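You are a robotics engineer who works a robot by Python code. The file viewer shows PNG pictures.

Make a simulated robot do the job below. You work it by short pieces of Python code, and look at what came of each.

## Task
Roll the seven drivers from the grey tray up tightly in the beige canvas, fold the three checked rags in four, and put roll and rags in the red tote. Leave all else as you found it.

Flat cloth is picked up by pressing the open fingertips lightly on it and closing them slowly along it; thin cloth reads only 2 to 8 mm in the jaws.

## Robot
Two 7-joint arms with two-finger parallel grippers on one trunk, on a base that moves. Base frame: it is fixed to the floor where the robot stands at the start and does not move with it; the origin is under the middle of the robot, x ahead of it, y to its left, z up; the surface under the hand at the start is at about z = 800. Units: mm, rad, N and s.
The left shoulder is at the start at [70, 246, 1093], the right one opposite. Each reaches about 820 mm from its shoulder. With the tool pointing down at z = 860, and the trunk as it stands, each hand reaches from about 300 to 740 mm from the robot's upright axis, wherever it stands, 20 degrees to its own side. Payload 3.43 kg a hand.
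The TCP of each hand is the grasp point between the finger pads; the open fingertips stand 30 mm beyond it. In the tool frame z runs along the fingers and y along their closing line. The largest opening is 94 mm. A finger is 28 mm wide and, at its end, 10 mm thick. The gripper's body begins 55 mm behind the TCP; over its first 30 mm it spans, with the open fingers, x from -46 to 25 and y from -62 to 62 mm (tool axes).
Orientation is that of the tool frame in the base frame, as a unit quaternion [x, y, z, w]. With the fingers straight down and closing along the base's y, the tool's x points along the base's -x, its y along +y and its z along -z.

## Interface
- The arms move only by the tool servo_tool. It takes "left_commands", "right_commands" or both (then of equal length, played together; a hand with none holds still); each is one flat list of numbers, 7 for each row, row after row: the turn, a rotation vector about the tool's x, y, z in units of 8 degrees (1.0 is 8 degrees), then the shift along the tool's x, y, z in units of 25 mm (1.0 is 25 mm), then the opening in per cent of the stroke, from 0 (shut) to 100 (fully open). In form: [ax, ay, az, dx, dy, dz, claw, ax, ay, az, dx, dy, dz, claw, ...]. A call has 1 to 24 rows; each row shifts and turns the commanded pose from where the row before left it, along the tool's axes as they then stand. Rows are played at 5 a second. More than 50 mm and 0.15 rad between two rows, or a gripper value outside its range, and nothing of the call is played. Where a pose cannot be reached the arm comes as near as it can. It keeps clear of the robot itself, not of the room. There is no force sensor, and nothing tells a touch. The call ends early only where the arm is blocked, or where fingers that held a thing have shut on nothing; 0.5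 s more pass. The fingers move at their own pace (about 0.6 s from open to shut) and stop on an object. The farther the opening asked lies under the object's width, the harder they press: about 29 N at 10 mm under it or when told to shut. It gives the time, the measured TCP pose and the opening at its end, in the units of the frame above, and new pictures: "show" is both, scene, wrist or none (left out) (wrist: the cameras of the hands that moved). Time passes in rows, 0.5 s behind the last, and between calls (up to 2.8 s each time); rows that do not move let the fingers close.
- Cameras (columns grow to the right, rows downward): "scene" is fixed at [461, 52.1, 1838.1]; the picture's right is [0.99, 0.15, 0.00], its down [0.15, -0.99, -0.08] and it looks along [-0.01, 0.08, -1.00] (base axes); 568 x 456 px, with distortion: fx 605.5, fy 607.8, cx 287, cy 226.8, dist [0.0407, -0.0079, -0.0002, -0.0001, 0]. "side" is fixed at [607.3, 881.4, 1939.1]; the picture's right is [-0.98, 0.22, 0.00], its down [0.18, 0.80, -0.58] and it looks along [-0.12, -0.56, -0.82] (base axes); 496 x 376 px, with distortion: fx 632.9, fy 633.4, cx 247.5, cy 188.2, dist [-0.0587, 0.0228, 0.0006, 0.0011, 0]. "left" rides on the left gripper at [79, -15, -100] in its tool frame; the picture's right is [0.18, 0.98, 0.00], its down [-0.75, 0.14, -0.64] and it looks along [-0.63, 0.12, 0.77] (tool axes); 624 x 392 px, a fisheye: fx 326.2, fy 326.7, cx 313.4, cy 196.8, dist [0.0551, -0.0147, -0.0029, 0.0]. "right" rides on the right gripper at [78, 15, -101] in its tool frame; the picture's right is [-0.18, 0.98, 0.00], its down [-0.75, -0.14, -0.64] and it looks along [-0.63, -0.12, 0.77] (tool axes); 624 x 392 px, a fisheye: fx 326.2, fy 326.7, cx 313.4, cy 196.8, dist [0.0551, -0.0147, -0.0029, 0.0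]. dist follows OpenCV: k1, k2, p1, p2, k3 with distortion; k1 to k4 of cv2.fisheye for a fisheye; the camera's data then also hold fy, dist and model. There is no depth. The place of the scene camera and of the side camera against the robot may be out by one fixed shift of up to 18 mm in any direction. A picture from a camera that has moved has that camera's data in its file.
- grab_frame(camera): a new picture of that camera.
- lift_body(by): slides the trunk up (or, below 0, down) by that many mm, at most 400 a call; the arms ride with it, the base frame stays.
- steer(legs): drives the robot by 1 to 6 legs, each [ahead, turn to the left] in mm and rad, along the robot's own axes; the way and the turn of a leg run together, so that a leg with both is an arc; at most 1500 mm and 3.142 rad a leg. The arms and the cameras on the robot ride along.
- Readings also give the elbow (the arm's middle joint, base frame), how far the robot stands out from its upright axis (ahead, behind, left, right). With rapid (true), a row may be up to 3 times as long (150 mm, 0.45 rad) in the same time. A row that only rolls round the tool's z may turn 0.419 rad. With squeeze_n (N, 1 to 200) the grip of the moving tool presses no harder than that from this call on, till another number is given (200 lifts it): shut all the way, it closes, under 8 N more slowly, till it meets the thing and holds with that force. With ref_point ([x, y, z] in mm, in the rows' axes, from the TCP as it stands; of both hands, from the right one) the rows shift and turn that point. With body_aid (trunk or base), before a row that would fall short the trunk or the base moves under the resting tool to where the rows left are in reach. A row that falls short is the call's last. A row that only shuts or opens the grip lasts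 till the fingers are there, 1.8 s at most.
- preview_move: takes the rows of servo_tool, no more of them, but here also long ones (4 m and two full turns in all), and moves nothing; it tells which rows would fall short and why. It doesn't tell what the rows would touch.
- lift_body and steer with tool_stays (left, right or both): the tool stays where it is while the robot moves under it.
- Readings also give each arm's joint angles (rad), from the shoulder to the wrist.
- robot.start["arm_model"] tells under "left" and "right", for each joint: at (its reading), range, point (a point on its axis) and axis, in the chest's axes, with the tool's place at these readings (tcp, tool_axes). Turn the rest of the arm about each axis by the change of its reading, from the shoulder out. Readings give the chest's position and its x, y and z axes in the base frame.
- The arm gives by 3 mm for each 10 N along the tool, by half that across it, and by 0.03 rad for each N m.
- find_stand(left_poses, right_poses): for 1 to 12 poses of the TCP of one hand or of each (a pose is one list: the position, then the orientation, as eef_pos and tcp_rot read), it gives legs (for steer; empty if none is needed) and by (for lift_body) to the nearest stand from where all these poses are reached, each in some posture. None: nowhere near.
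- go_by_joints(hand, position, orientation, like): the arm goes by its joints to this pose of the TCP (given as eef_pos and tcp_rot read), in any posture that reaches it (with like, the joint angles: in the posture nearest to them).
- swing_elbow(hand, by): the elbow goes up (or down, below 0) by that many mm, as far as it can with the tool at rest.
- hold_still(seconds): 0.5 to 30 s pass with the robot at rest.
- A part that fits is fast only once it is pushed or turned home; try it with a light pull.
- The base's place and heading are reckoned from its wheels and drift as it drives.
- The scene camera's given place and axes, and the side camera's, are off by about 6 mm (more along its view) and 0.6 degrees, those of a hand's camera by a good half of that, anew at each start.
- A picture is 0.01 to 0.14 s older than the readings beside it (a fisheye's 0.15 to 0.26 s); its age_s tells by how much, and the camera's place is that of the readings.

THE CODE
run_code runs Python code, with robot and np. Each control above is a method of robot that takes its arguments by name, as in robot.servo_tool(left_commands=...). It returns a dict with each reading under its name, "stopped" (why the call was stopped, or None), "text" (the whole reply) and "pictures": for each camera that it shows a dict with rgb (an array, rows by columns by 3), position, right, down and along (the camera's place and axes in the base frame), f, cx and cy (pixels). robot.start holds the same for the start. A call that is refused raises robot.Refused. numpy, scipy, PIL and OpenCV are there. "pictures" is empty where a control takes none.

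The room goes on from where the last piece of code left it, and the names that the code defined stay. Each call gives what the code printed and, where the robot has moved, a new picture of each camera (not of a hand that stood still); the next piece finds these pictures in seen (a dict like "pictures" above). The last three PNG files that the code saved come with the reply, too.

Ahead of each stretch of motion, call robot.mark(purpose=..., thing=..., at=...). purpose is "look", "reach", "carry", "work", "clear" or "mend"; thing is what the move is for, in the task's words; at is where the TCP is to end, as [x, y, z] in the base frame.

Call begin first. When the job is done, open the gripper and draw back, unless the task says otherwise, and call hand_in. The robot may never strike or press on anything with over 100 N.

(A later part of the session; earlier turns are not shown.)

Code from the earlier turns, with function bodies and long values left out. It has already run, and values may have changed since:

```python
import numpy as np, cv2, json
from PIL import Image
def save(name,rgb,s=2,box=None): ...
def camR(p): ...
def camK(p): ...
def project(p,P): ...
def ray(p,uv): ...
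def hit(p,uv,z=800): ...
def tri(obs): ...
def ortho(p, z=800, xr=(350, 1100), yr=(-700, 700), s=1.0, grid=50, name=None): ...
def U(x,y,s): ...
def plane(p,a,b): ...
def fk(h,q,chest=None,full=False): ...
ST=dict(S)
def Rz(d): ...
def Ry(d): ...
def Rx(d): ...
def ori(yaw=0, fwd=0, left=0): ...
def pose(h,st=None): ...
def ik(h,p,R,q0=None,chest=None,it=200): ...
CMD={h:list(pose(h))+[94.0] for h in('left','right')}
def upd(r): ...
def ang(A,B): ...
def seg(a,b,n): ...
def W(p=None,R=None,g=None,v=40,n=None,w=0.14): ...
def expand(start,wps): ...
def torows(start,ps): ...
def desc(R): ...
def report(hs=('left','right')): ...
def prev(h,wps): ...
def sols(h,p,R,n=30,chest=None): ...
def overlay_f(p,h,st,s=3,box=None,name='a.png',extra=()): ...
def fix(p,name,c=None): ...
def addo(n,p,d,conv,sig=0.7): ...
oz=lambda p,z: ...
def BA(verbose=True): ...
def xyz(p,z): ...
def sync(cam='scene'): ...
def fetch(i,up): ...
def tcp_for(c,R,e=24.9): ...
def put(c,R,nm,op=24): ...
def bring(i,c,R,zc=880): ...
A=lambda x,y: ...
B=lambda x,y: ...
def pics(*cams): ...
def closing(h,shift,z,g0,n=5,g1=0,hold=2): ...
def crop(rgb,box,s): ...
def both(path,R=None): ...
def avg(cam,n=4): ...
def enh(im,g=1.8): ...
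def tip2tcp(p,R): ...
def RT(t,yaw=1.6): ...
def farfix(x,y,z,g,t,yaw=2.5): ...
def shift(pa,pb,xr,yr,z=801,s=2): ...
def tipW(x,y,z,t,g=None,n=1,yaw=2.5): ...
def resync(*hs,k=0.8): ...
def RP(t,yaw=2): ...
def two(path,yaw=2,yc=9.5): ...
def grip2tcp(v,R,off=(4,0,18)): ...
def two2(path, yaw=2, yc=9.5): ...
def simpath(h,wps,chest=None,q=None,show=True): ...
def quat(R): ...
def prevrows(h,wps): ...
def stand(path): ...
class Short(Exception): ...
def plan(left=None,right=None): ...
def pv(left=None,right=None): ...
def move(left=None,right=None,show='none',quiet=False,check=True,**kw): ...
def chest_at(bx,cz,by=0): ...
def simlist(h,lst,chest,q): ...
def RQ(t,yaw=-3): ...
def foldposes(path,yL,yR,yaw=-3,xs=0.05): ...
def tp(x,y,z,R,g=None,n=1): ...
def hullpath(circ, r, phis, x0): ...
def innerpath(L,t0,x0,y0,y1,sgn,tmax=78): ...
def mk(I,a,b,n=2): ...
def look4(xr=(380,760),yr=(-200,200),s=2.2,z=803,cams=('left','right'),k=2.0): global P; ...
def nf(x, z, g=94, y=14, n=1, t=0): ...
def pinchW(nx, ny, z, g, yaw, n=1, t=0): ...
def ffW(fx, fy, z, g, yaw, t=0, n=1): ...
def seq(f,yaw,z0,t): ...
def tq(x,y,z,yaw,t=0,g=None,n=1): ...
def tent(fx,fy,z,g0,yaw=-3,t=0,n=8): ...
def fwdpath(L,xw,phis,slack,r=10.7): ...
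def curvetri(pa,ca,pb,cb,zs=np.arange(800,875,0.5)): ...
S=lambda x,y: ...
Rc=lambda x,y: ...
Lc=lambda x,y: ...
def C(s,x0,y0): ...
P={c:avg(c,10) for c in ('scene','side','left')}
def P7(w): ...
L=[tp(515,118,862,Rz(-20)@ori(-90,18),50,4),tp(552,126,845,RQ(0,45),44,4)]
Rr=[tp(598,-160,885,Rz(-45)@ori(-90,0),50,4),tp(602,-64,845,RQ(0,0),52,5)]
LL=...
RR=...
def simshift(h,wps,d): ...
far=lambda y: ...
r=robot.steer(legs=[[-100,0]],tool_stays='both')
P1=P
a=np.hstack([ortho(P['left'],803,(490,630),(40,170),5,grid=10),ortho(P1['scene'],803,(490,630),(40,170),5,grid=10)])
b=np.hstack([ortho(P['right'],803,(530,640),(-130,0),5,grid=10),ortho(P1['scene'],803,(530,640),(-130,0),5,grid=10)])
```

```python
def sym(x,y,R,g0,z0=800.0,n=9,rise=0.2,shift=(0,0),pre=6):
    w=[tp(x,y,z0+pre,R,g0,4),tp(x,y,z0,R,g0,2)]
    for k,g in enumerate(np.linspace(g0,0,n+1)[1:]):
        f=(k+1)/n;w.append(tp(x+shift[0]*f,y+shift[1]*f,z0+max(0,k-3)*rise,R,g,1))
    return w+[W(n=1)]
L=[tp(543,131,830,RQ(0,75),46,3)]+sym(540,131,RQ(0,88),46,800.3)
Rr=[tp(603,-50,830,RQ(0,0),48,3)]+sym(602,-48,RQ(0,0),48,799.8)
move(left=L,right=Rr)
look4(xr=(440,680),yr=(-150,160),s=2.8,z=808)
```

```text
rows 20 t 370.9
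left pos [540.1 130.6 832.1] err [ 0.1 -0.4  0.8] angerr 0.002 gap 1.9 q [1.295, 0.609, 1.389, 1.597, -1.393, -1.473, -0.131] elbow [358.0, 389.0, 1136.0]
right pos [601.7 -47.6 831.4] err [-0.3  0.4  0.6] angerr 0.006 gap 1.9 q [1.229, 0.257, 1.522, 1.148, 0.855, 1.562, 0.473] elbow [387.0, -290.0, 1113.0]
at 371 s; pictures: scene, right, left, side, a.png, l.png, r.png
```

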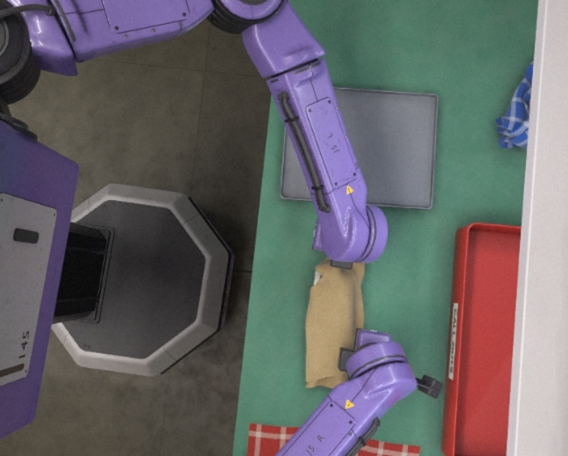

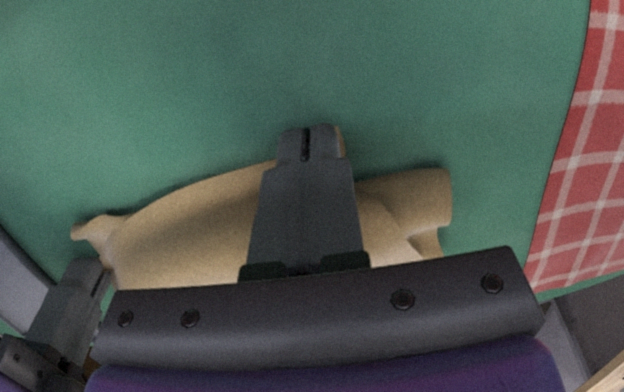

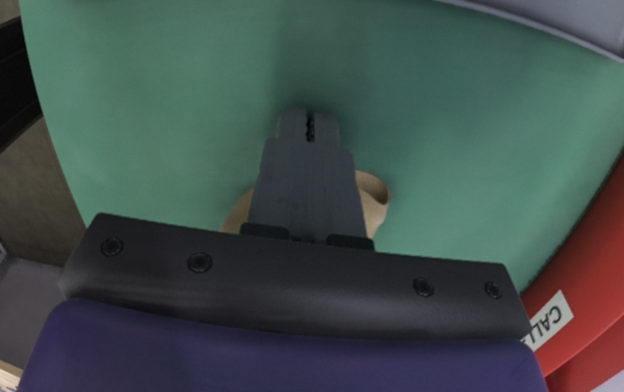

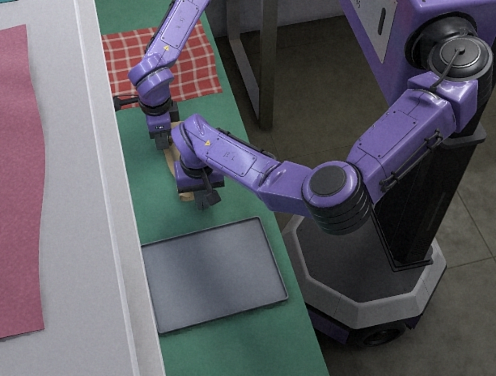

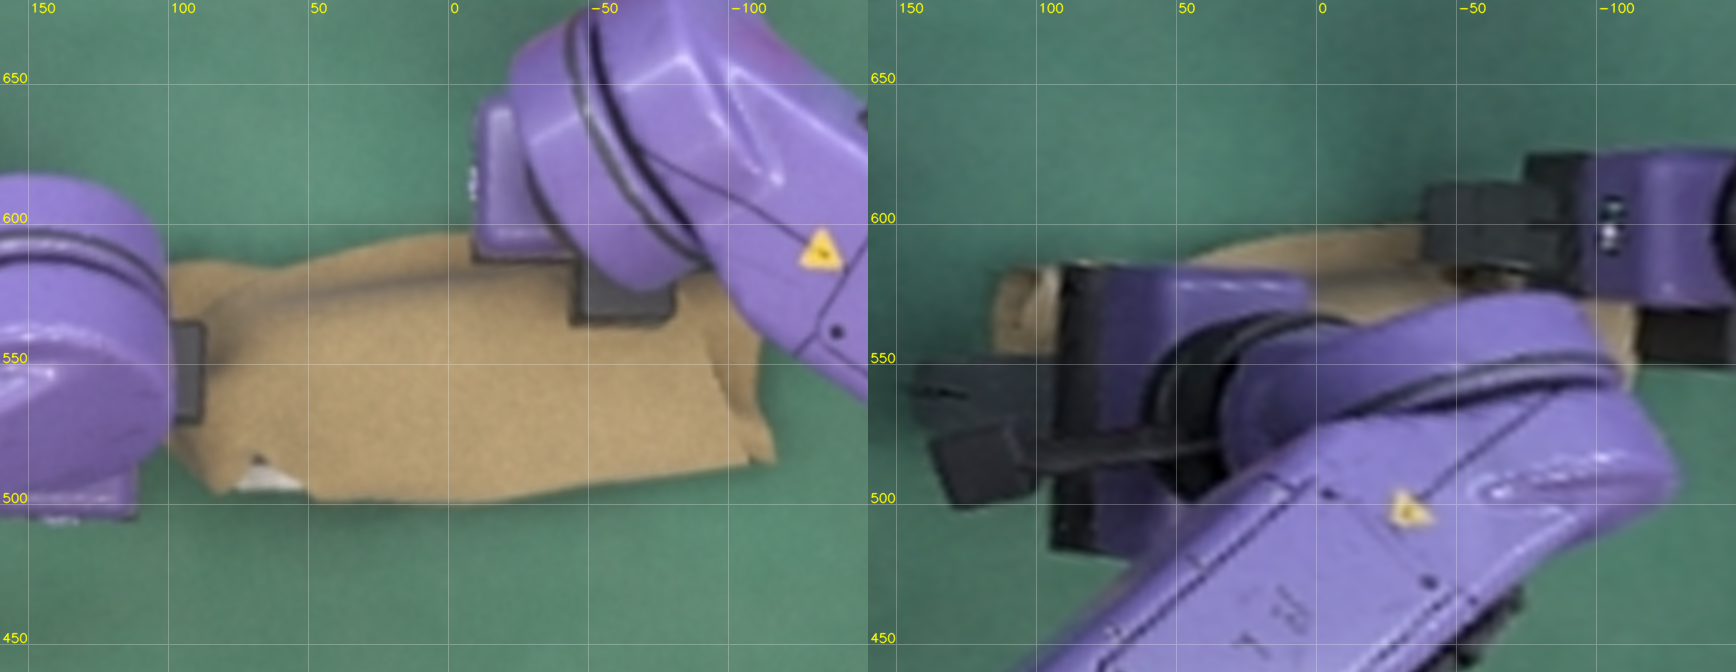

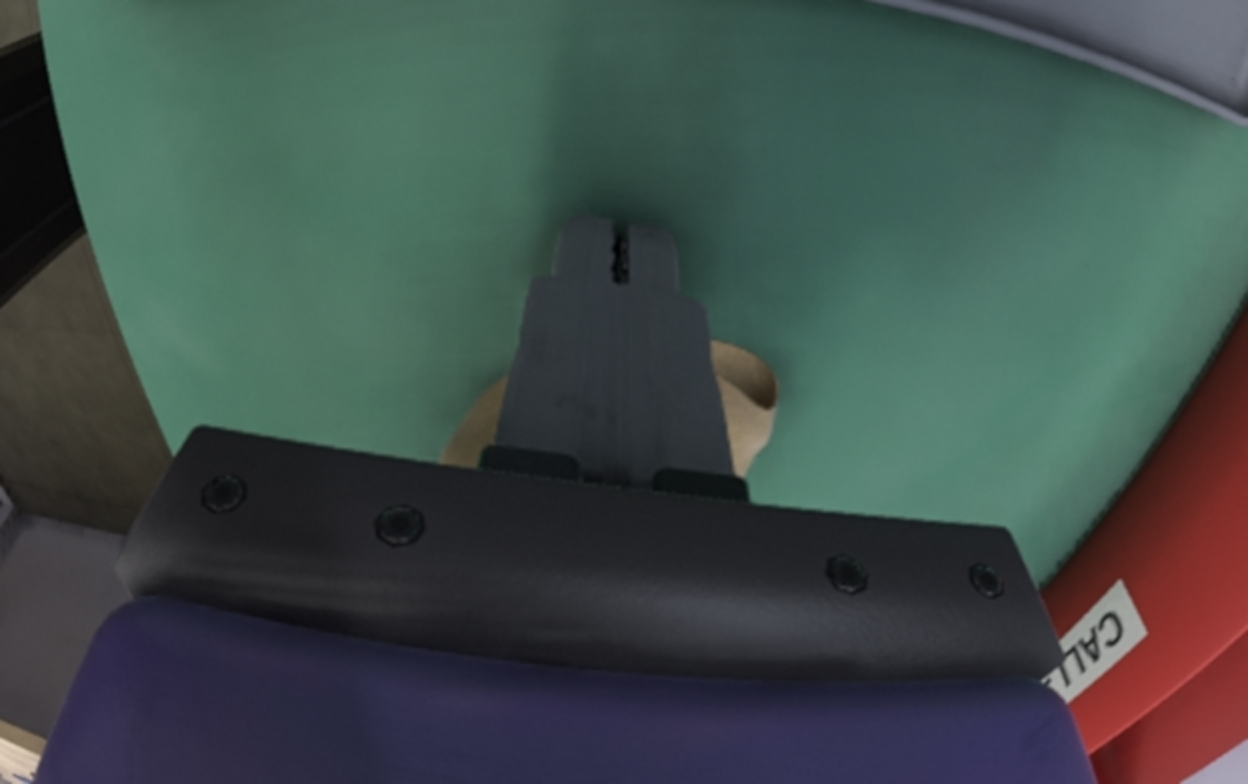

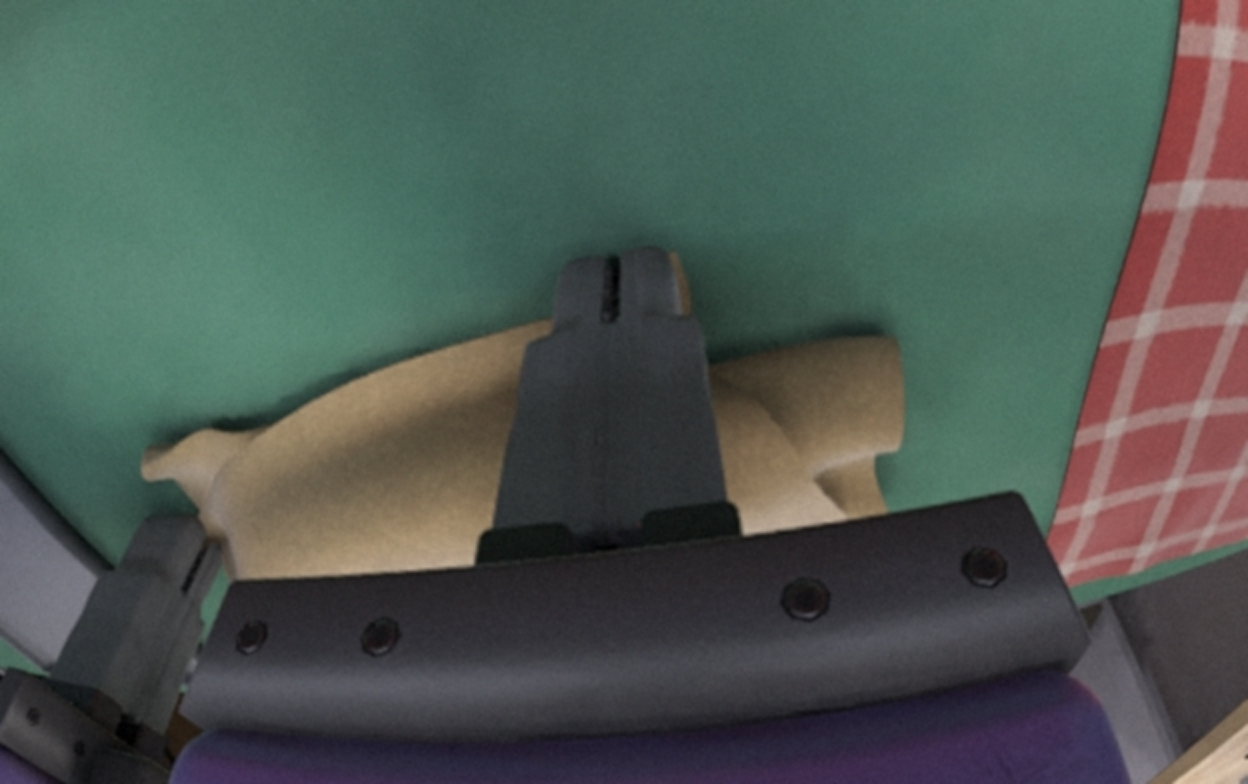

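```python
def RY(t,yaw):  # yawed about the tool's own axis, then leaned back about the base y
    return Ry(-t)@Rz(yaw)@ori(-179.9,0)
print(np.round(RY(20,0),2),np.round(RQ(20,0),2))
L=[tp(541,127,820,RY(3,82),0,2),tp(540,121,845,RY(8,70),0,2),tp(530,116,866,RY(15,60),0,2)]
Rr=[tp(598,-49,825,RY(3,0),0,2),tp(580,-53,862,RY(10,0),0,2),tp(548,-58,888,RY(20,0),0,2)]
move(left=L,right=Rr)
look4(xr=(440,680),yr=(-150,160),s=2.8,z=815)
```

```text
[[ 0.94  0.    0.34]
 [ 0.   -1.    0.  ]
 [ 0.34  0.   -0.94]] [[ 0.94  0.    0.34]
 [ 0.   -1.    0.  ]
 [ 0.34  0.   -0.94]]
rows 6 t 372.9
left pos [521.8 116.3 895. ] err [-0.4  0.3  0. ] angerr 0.006 gap 1.9 q [1.398, 0.717, 1.372, 1.944, -1.642, -1.499, -0.314] elbow [347.0, 416.0, 1165.0]
right pos [537.6 -57.8 916.4] err [-0.1  0.2  0.2] angerr 0.005 gap 1.9 q [1.349, 0.557, 1.473, 1.874, 0.487, 1.625, 0.925] elbow [371.0, -373.0, 1151.0]
at 373 s; pictures: scene, right, left, side, a.png, l.png, r.png
```

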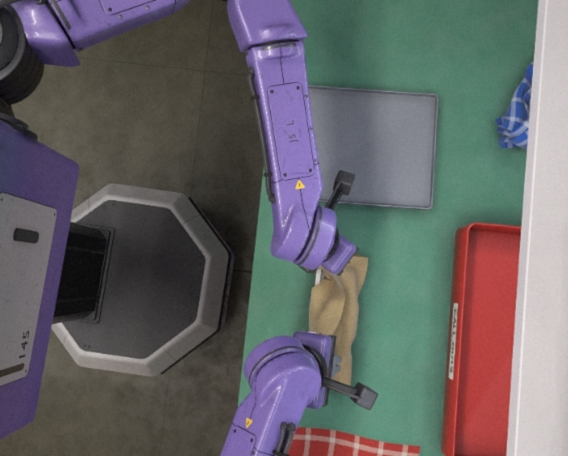

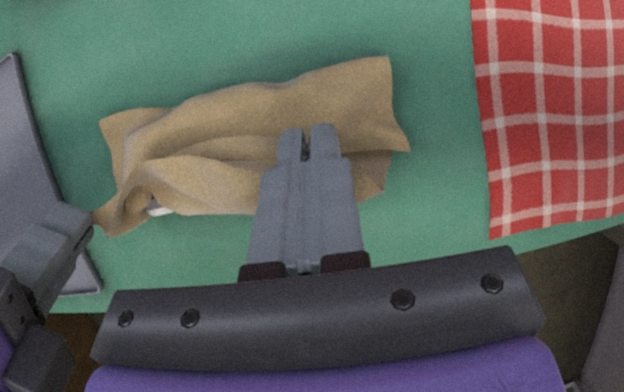

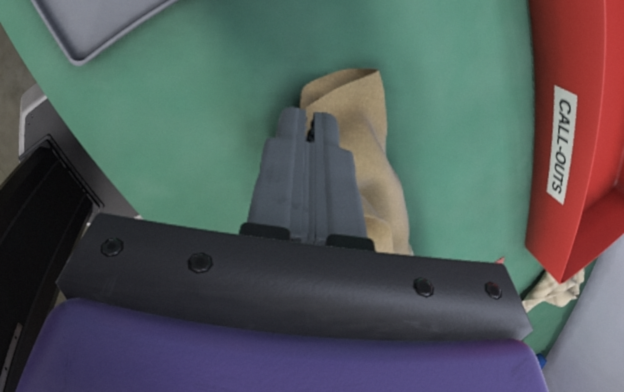

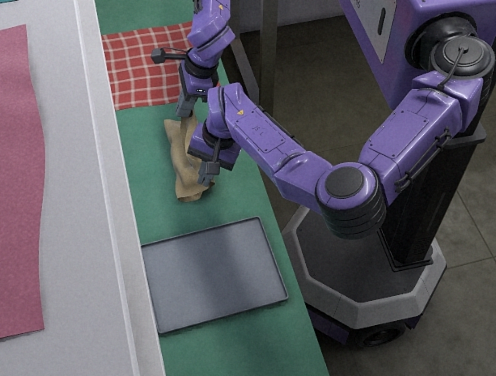

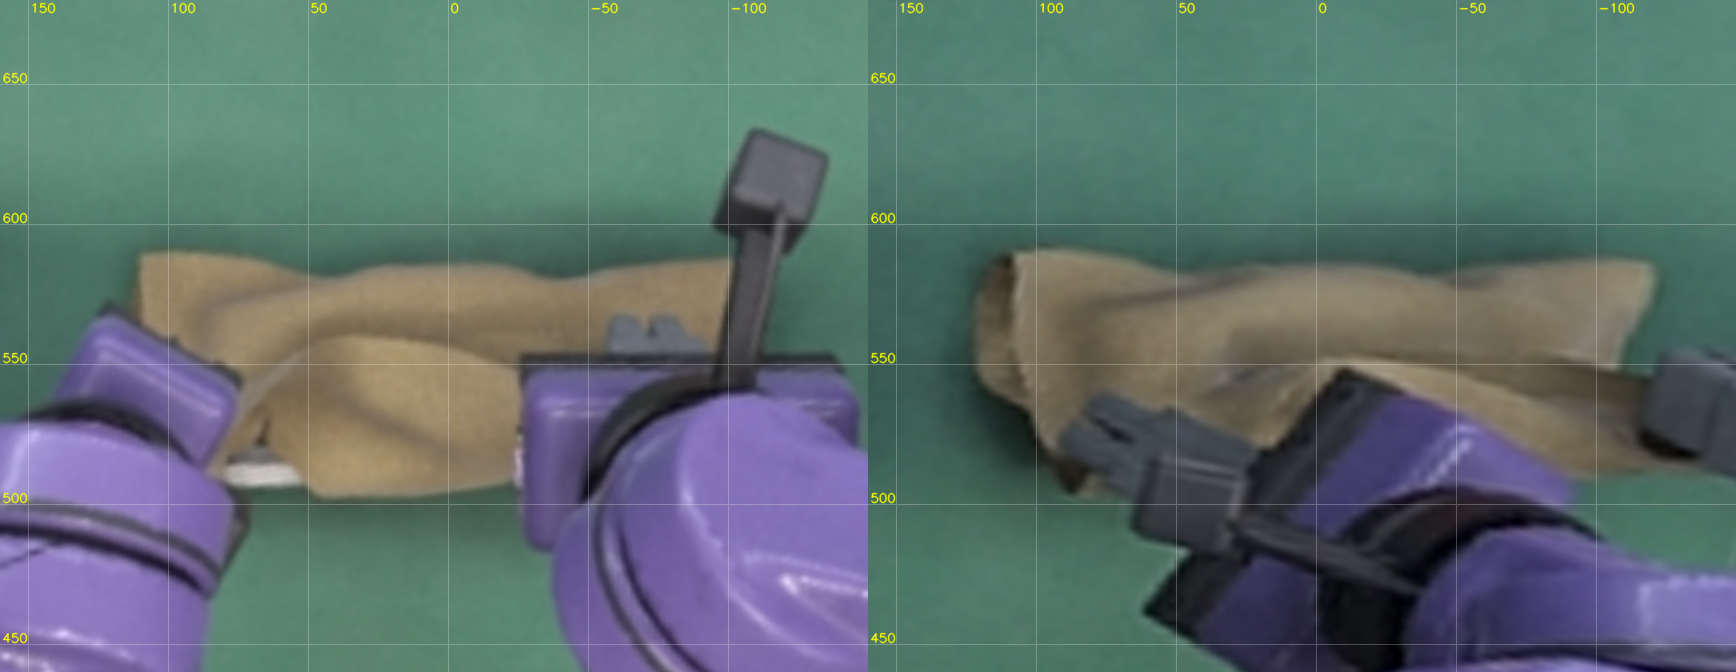

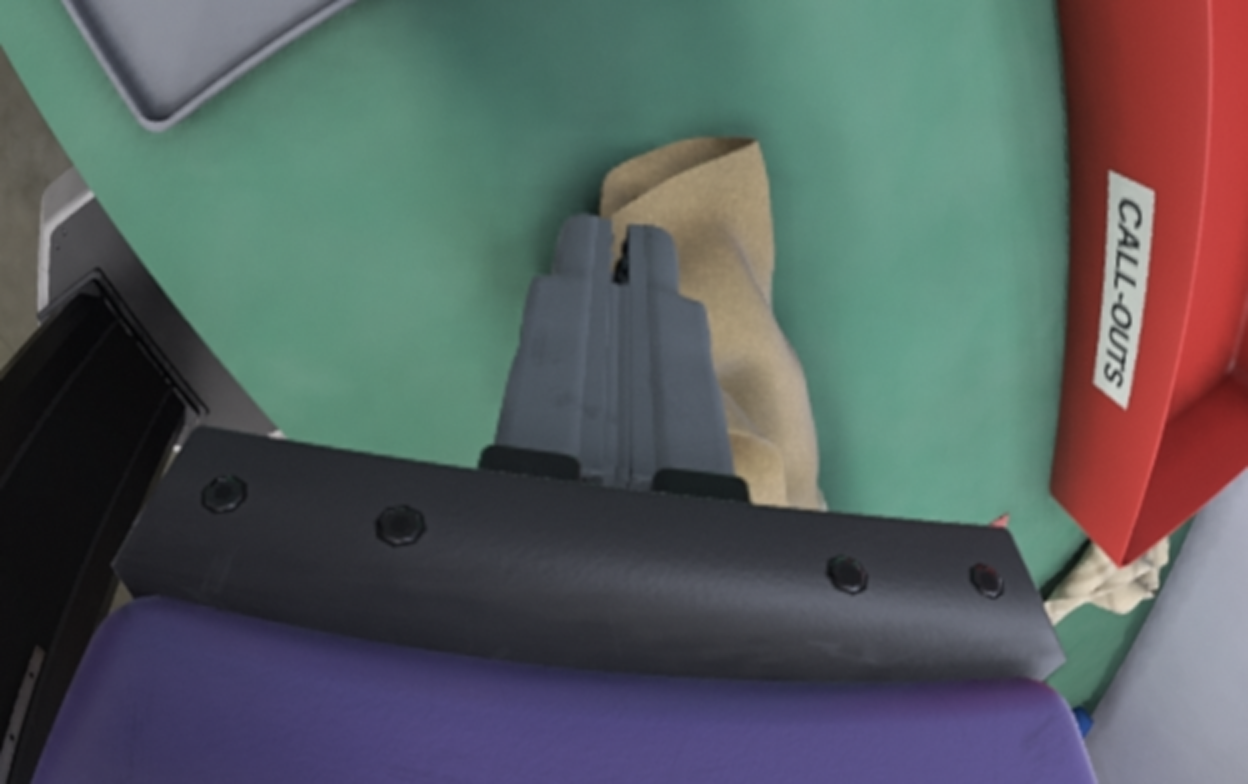

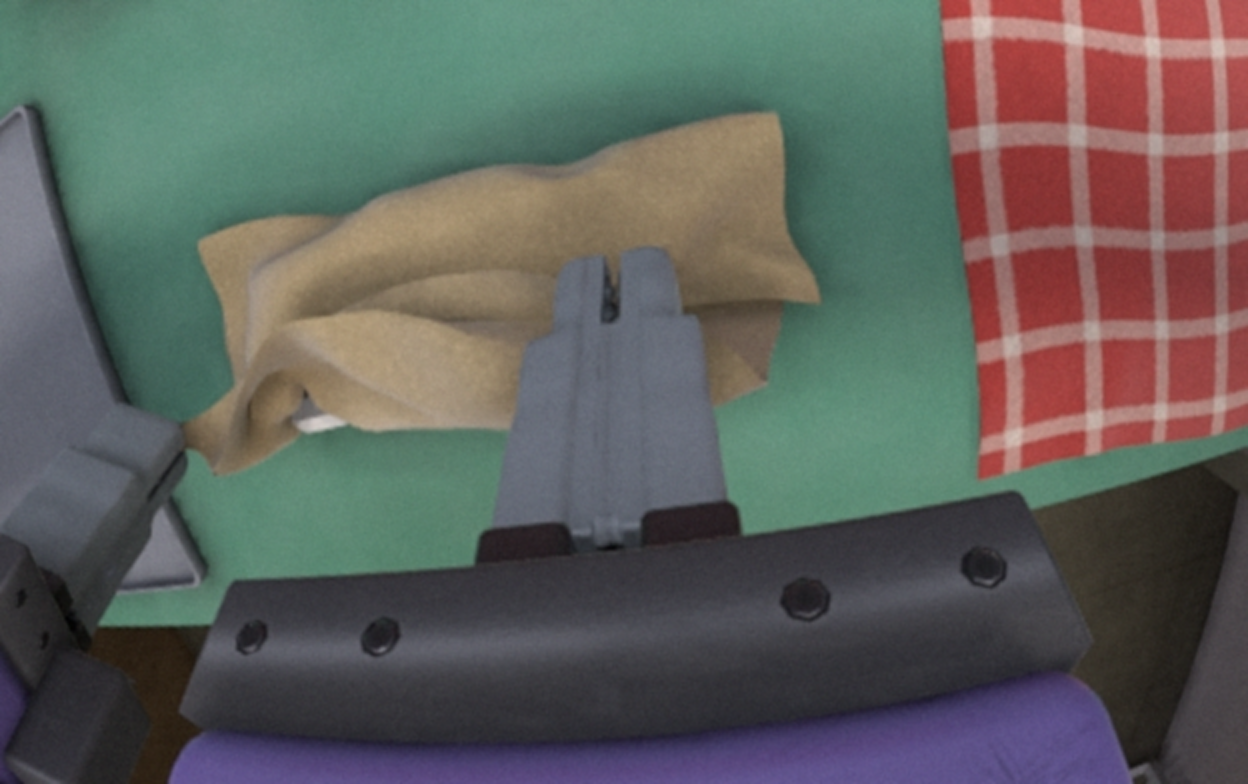

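```python
L=[tp(515,126,878,RY(22,52),0,2),tp(500,136,888,RY(28,48),0,2)]
Rr=[tp(525,-55,895,RY(27,0),0,2),tp(500,-50,896,RY(33,0),0,2)]
move(left=L,right=Rr)
look4(xr=(440,680),yr=(-150,160),s=2.8,z=815)
```

```text
rows 4 t 374.4
left pos [486.  135.7 914.9] err [ 0.1 -0.3  0.4] angerr 0.003 gap 1.9 q [1.396, 0.873, 1.314, 2.236, -1.962, -1.541, -0.304] elbow [318.0, 450.0, 1169.0]
right pos [484.  -49.8 920.5] err [ 0.3  0.2 -0.7] angerr 0.002 gap 1.9 q [1.374, 0.569, 1.332, 2.138, 0.126, 1.728, 1.192] elbow [370.0, -377.0, 1154.0]
at 375 s; pictures: scene, right, left, side, a.png, l.png, r.png
```

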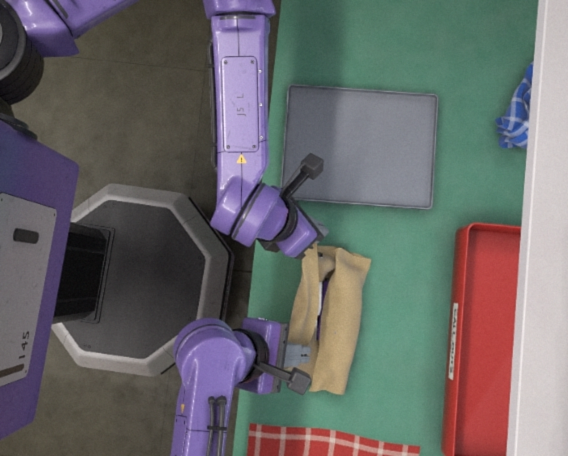

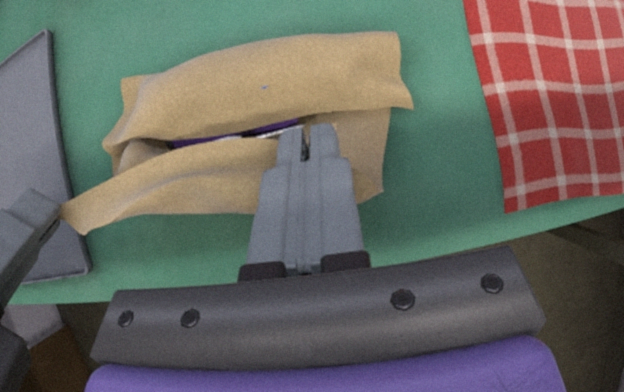

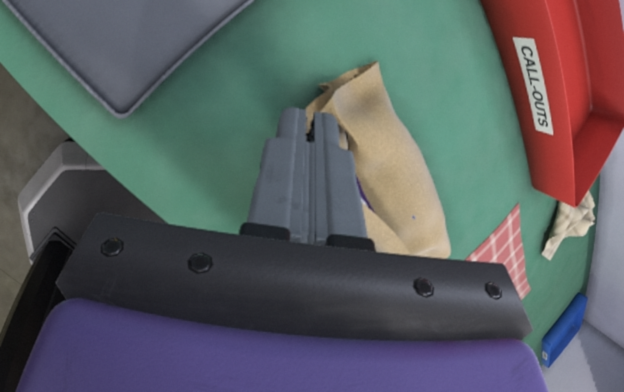

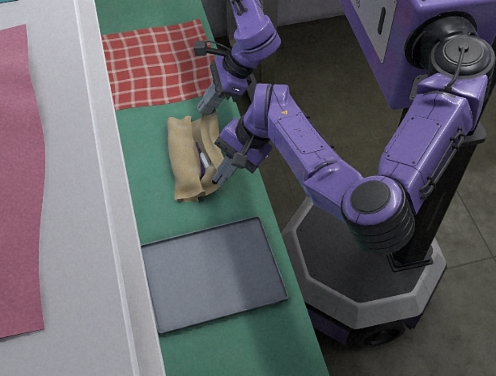

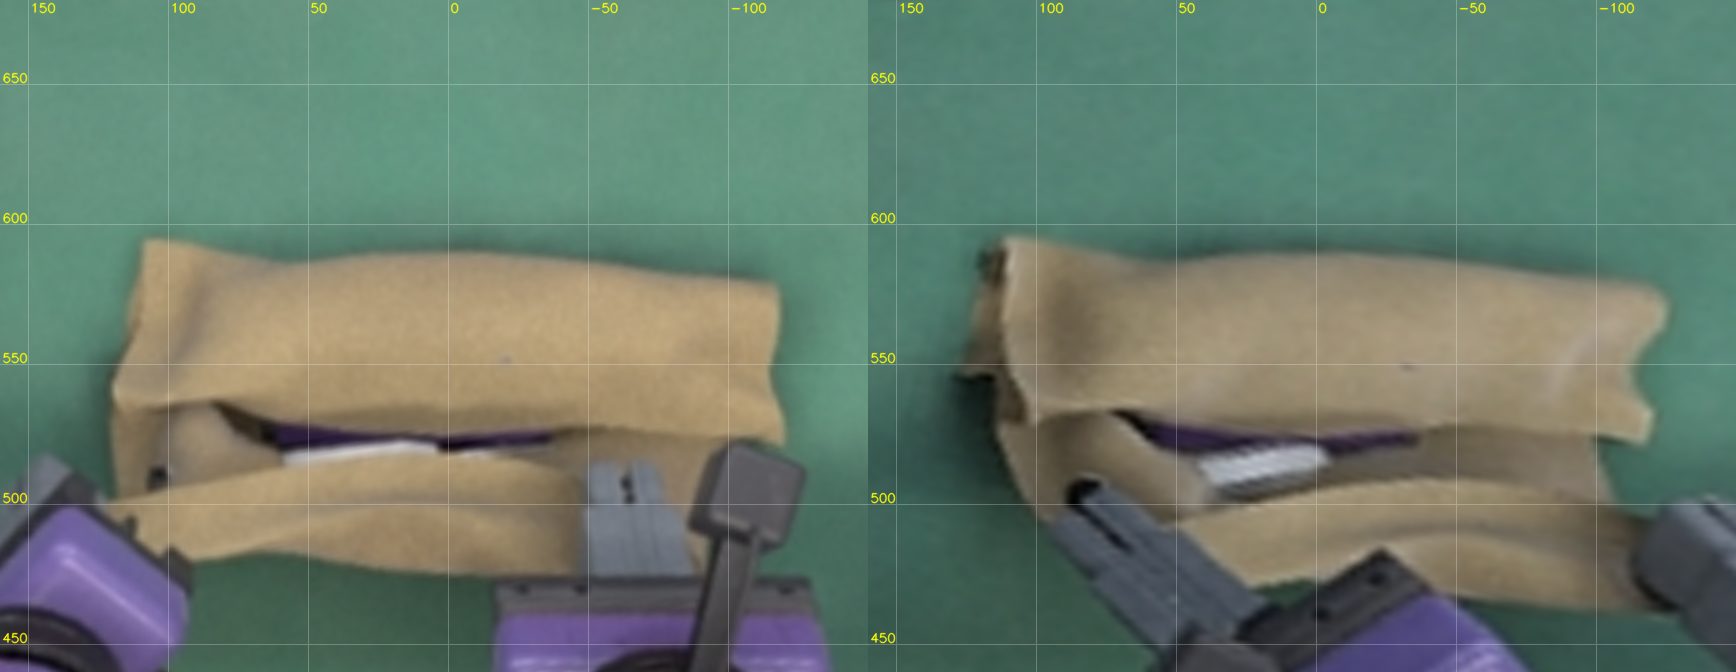

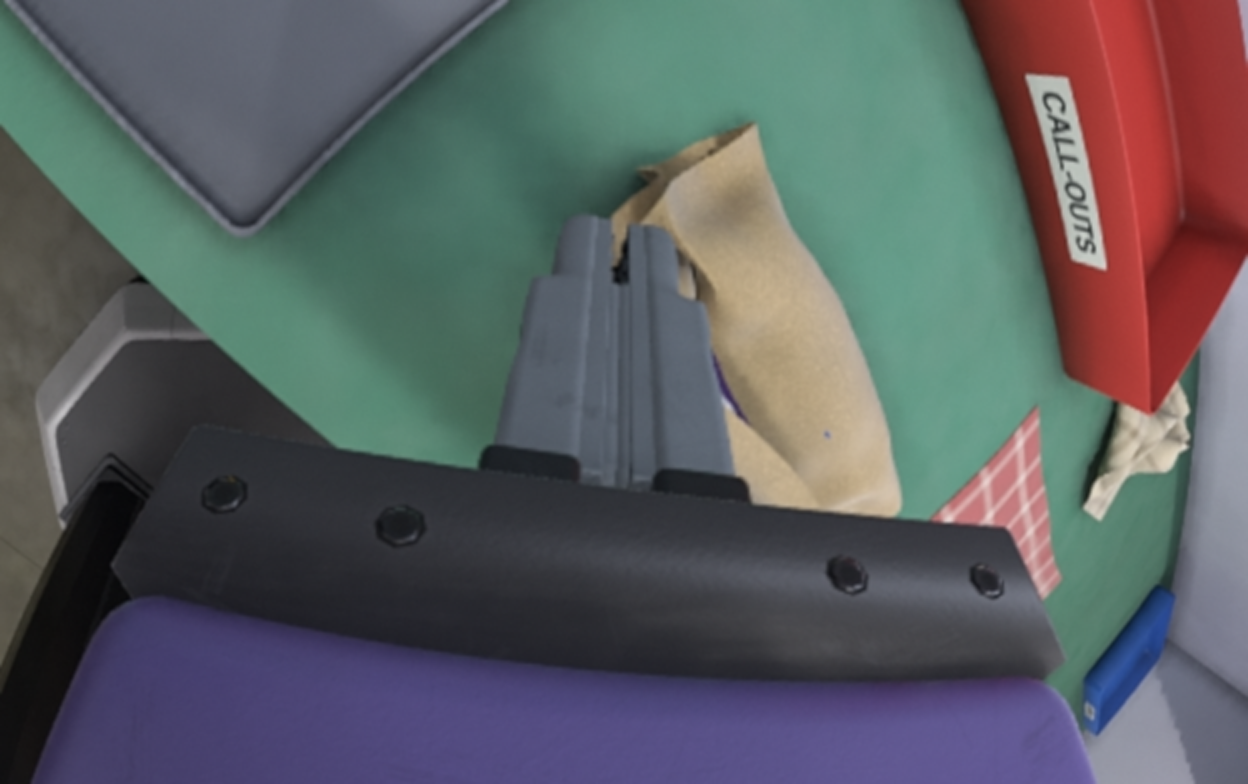

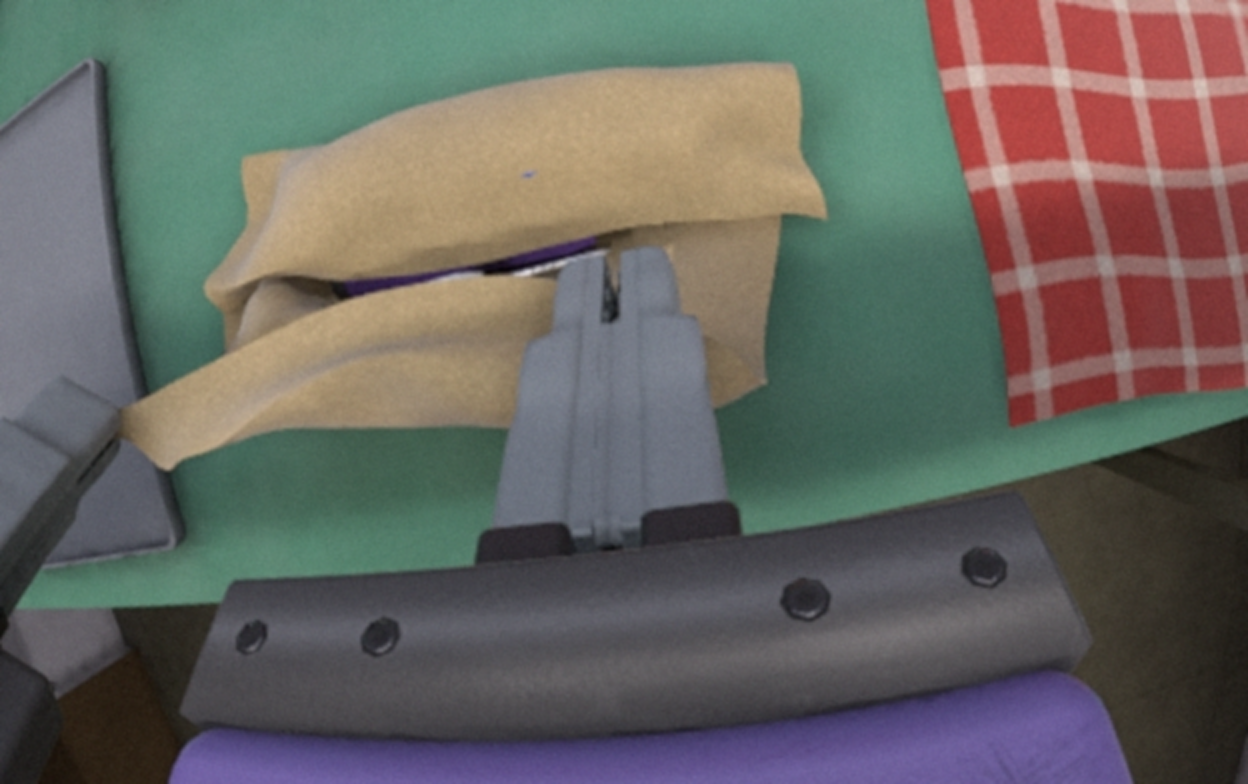

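```python
L=[tp(462,132,874,RY(44,46),0,3),tp(428,128,848,RY(58,45),0,3),tp(404,124,822,RY(68,45),0,3)]
Rr=[tp(460,-55,882,RY(48,0),0,3),tp(424,-60,852,RY(62,0),0,3),tp(400,-64,821,RY(73,0),0,3)]
print(pv(L,Rr))
move(left=L,right=Rr)
look4(xr=(370,640),yr=(-150,160),s=2.8,z=808)
```

```text
every row is in reach
rows 9 t 377.9
left pos [377.3 123.8 834.1] err [ 1.1 -0.2  0.9] angerr 0.010 gap 1.9 q [1.03, 0.597, 0.815, 2.183, -2.855, -2.274, 0.618] elbow [320.0, 392.0, 1065.0]
right pos [370.9 -63.5 829.3] err [-0.4  0.5 -0.5] angerr 0.007 gap 1.9 q [1.309, -0.073, 0.518, 2.03, -1.133, 2.78, 1.44] elbow [387.0, -210.0, 1112.0]
at 378 s; pictures: scene, right, left, side, a.png, l.png, r.png
```

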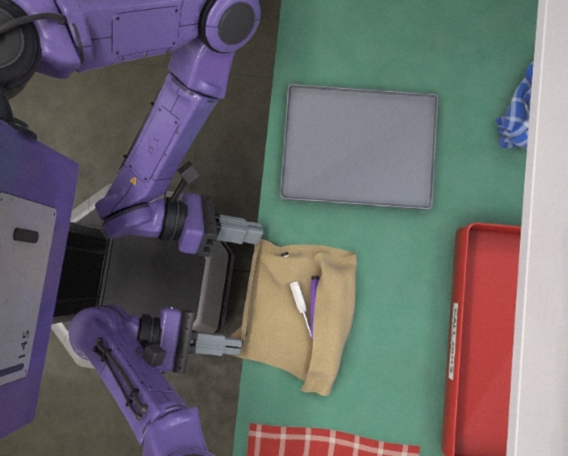

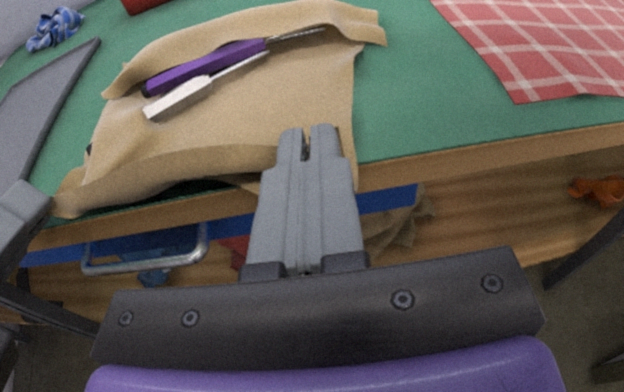

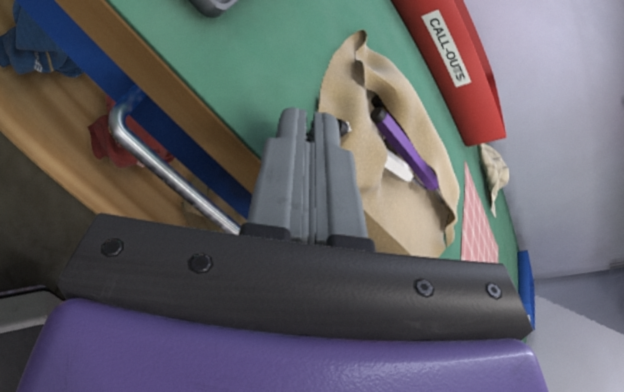

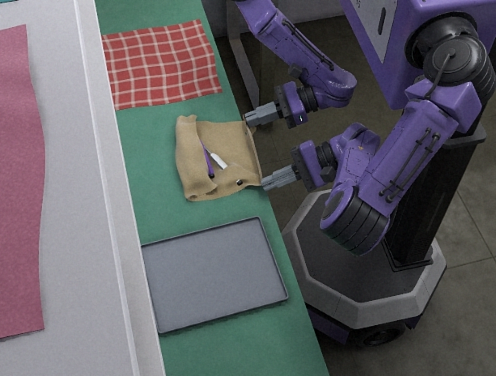

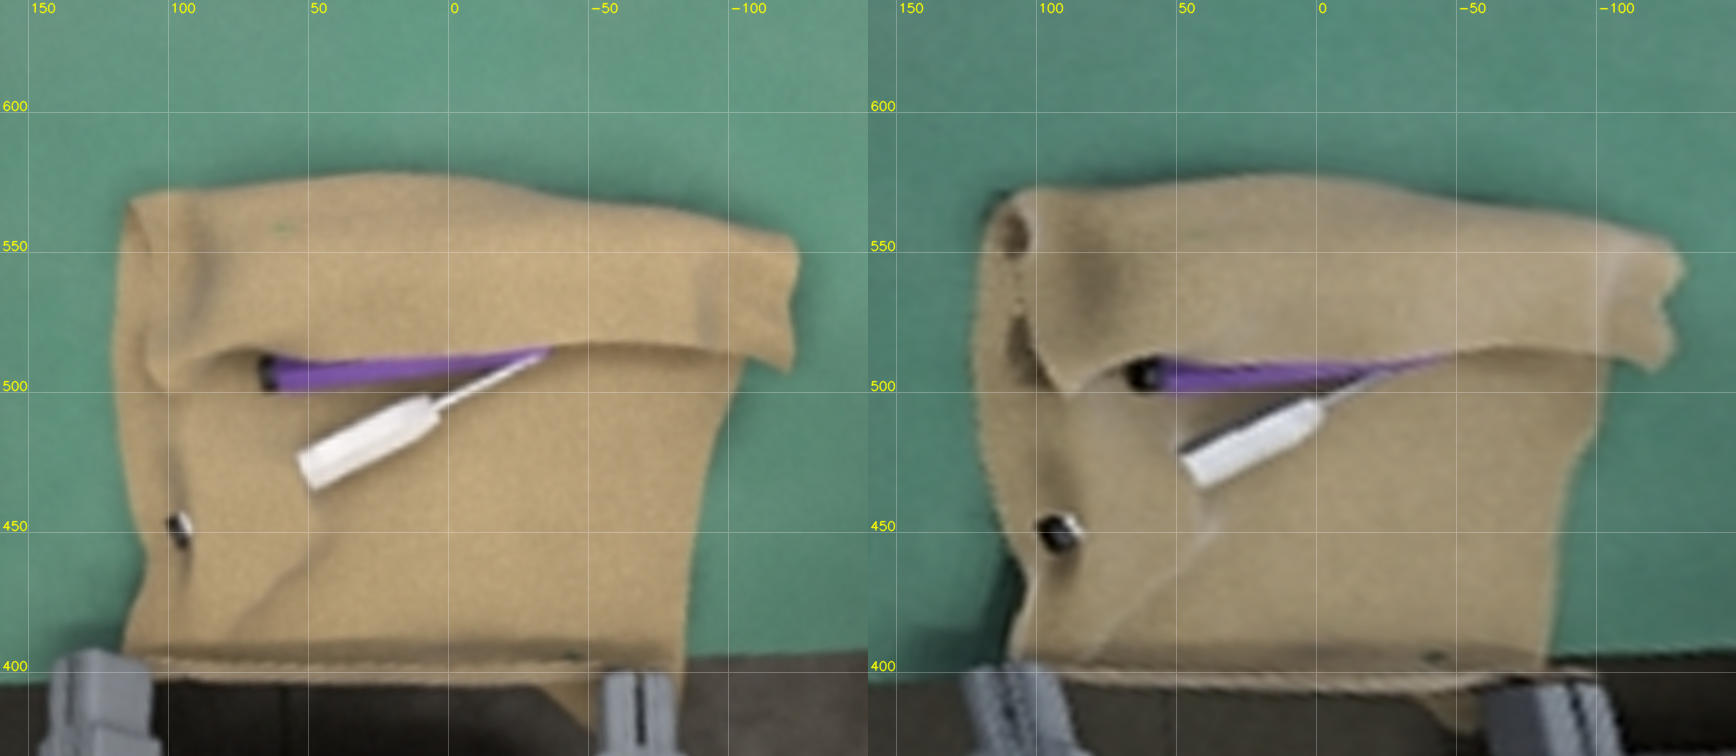

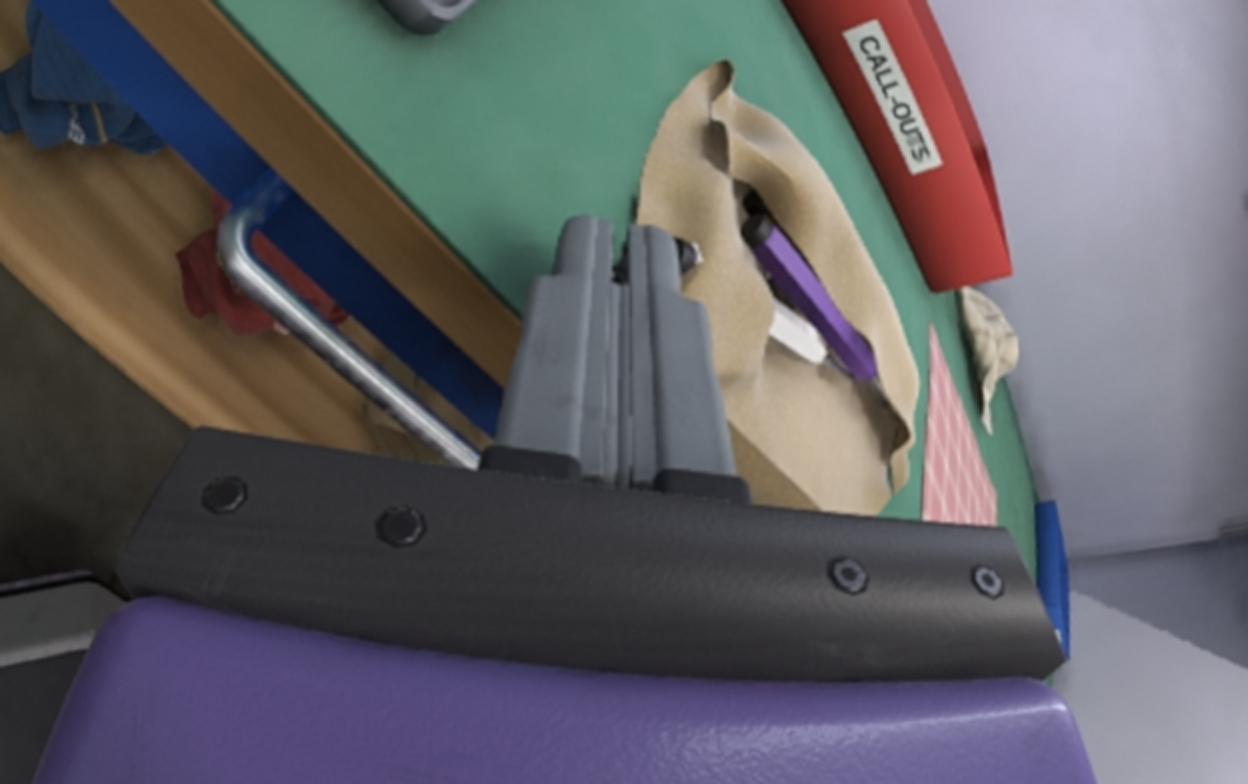

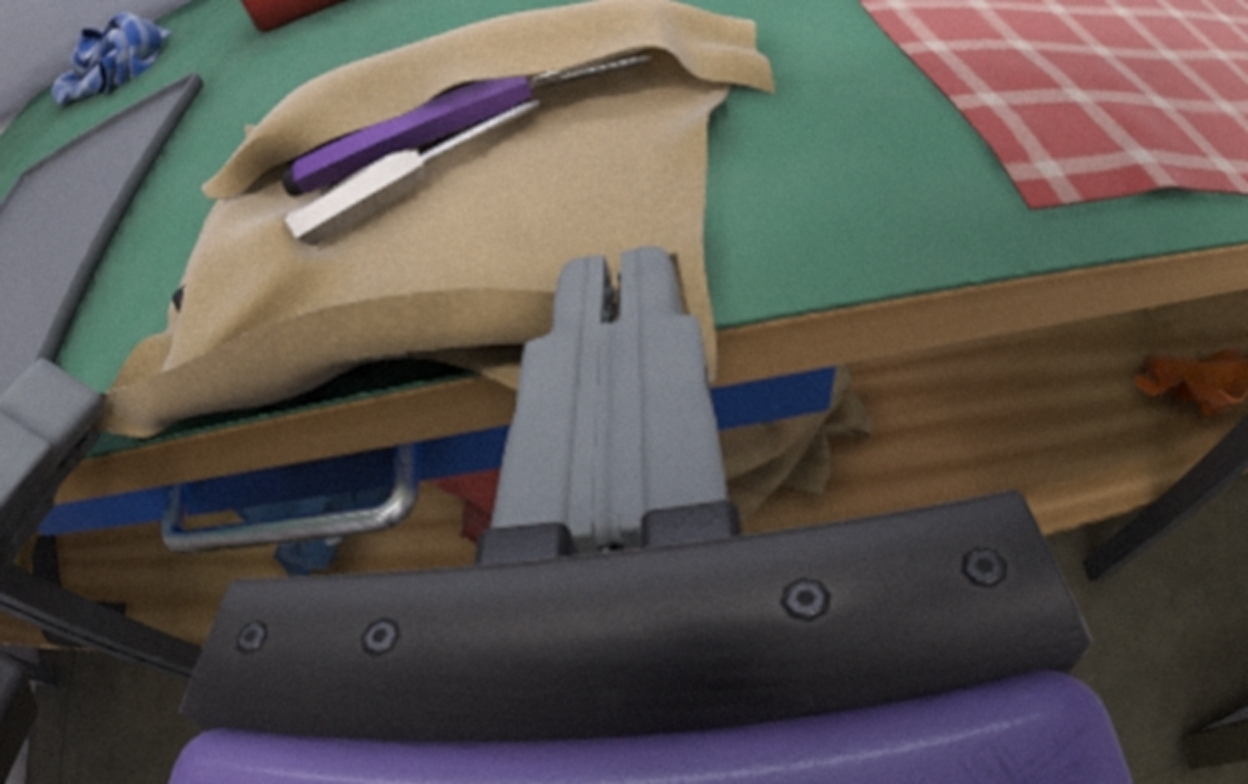

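```python
Rr=[tp(399,-74,821,RY(72,0),26,2),tp(388,-82,826,RY(68,0),44,2),tp(395,-80,862,RY(52,20),40,3),tp(445,-30,872,RY(22,70),30,5),tp(478,36,848,RY(0,116),26,5)]
print(pv(None,Rr))
robot.mark(purpose='mend',thing='white driver',at=[478,36,836])
move(right=Rr)
look4(xr=(370,640),yr=(-150,160),s=2.8,z=808,cams=('right',))
```

```text
every row is in reach
rows 23 t 383.8
right pos [477.5  36.3 877.6] err [-0.5  0.3 -0.4] angerr 0.005 gap 25.1 q [1.592, 0.15, 1.141, 1.593, 1.197, 1.353, -0.965] elbow [407.0, -262.0, 1206.0]
at 384 s; pictures: scene, right, side, a.png, r.png
```

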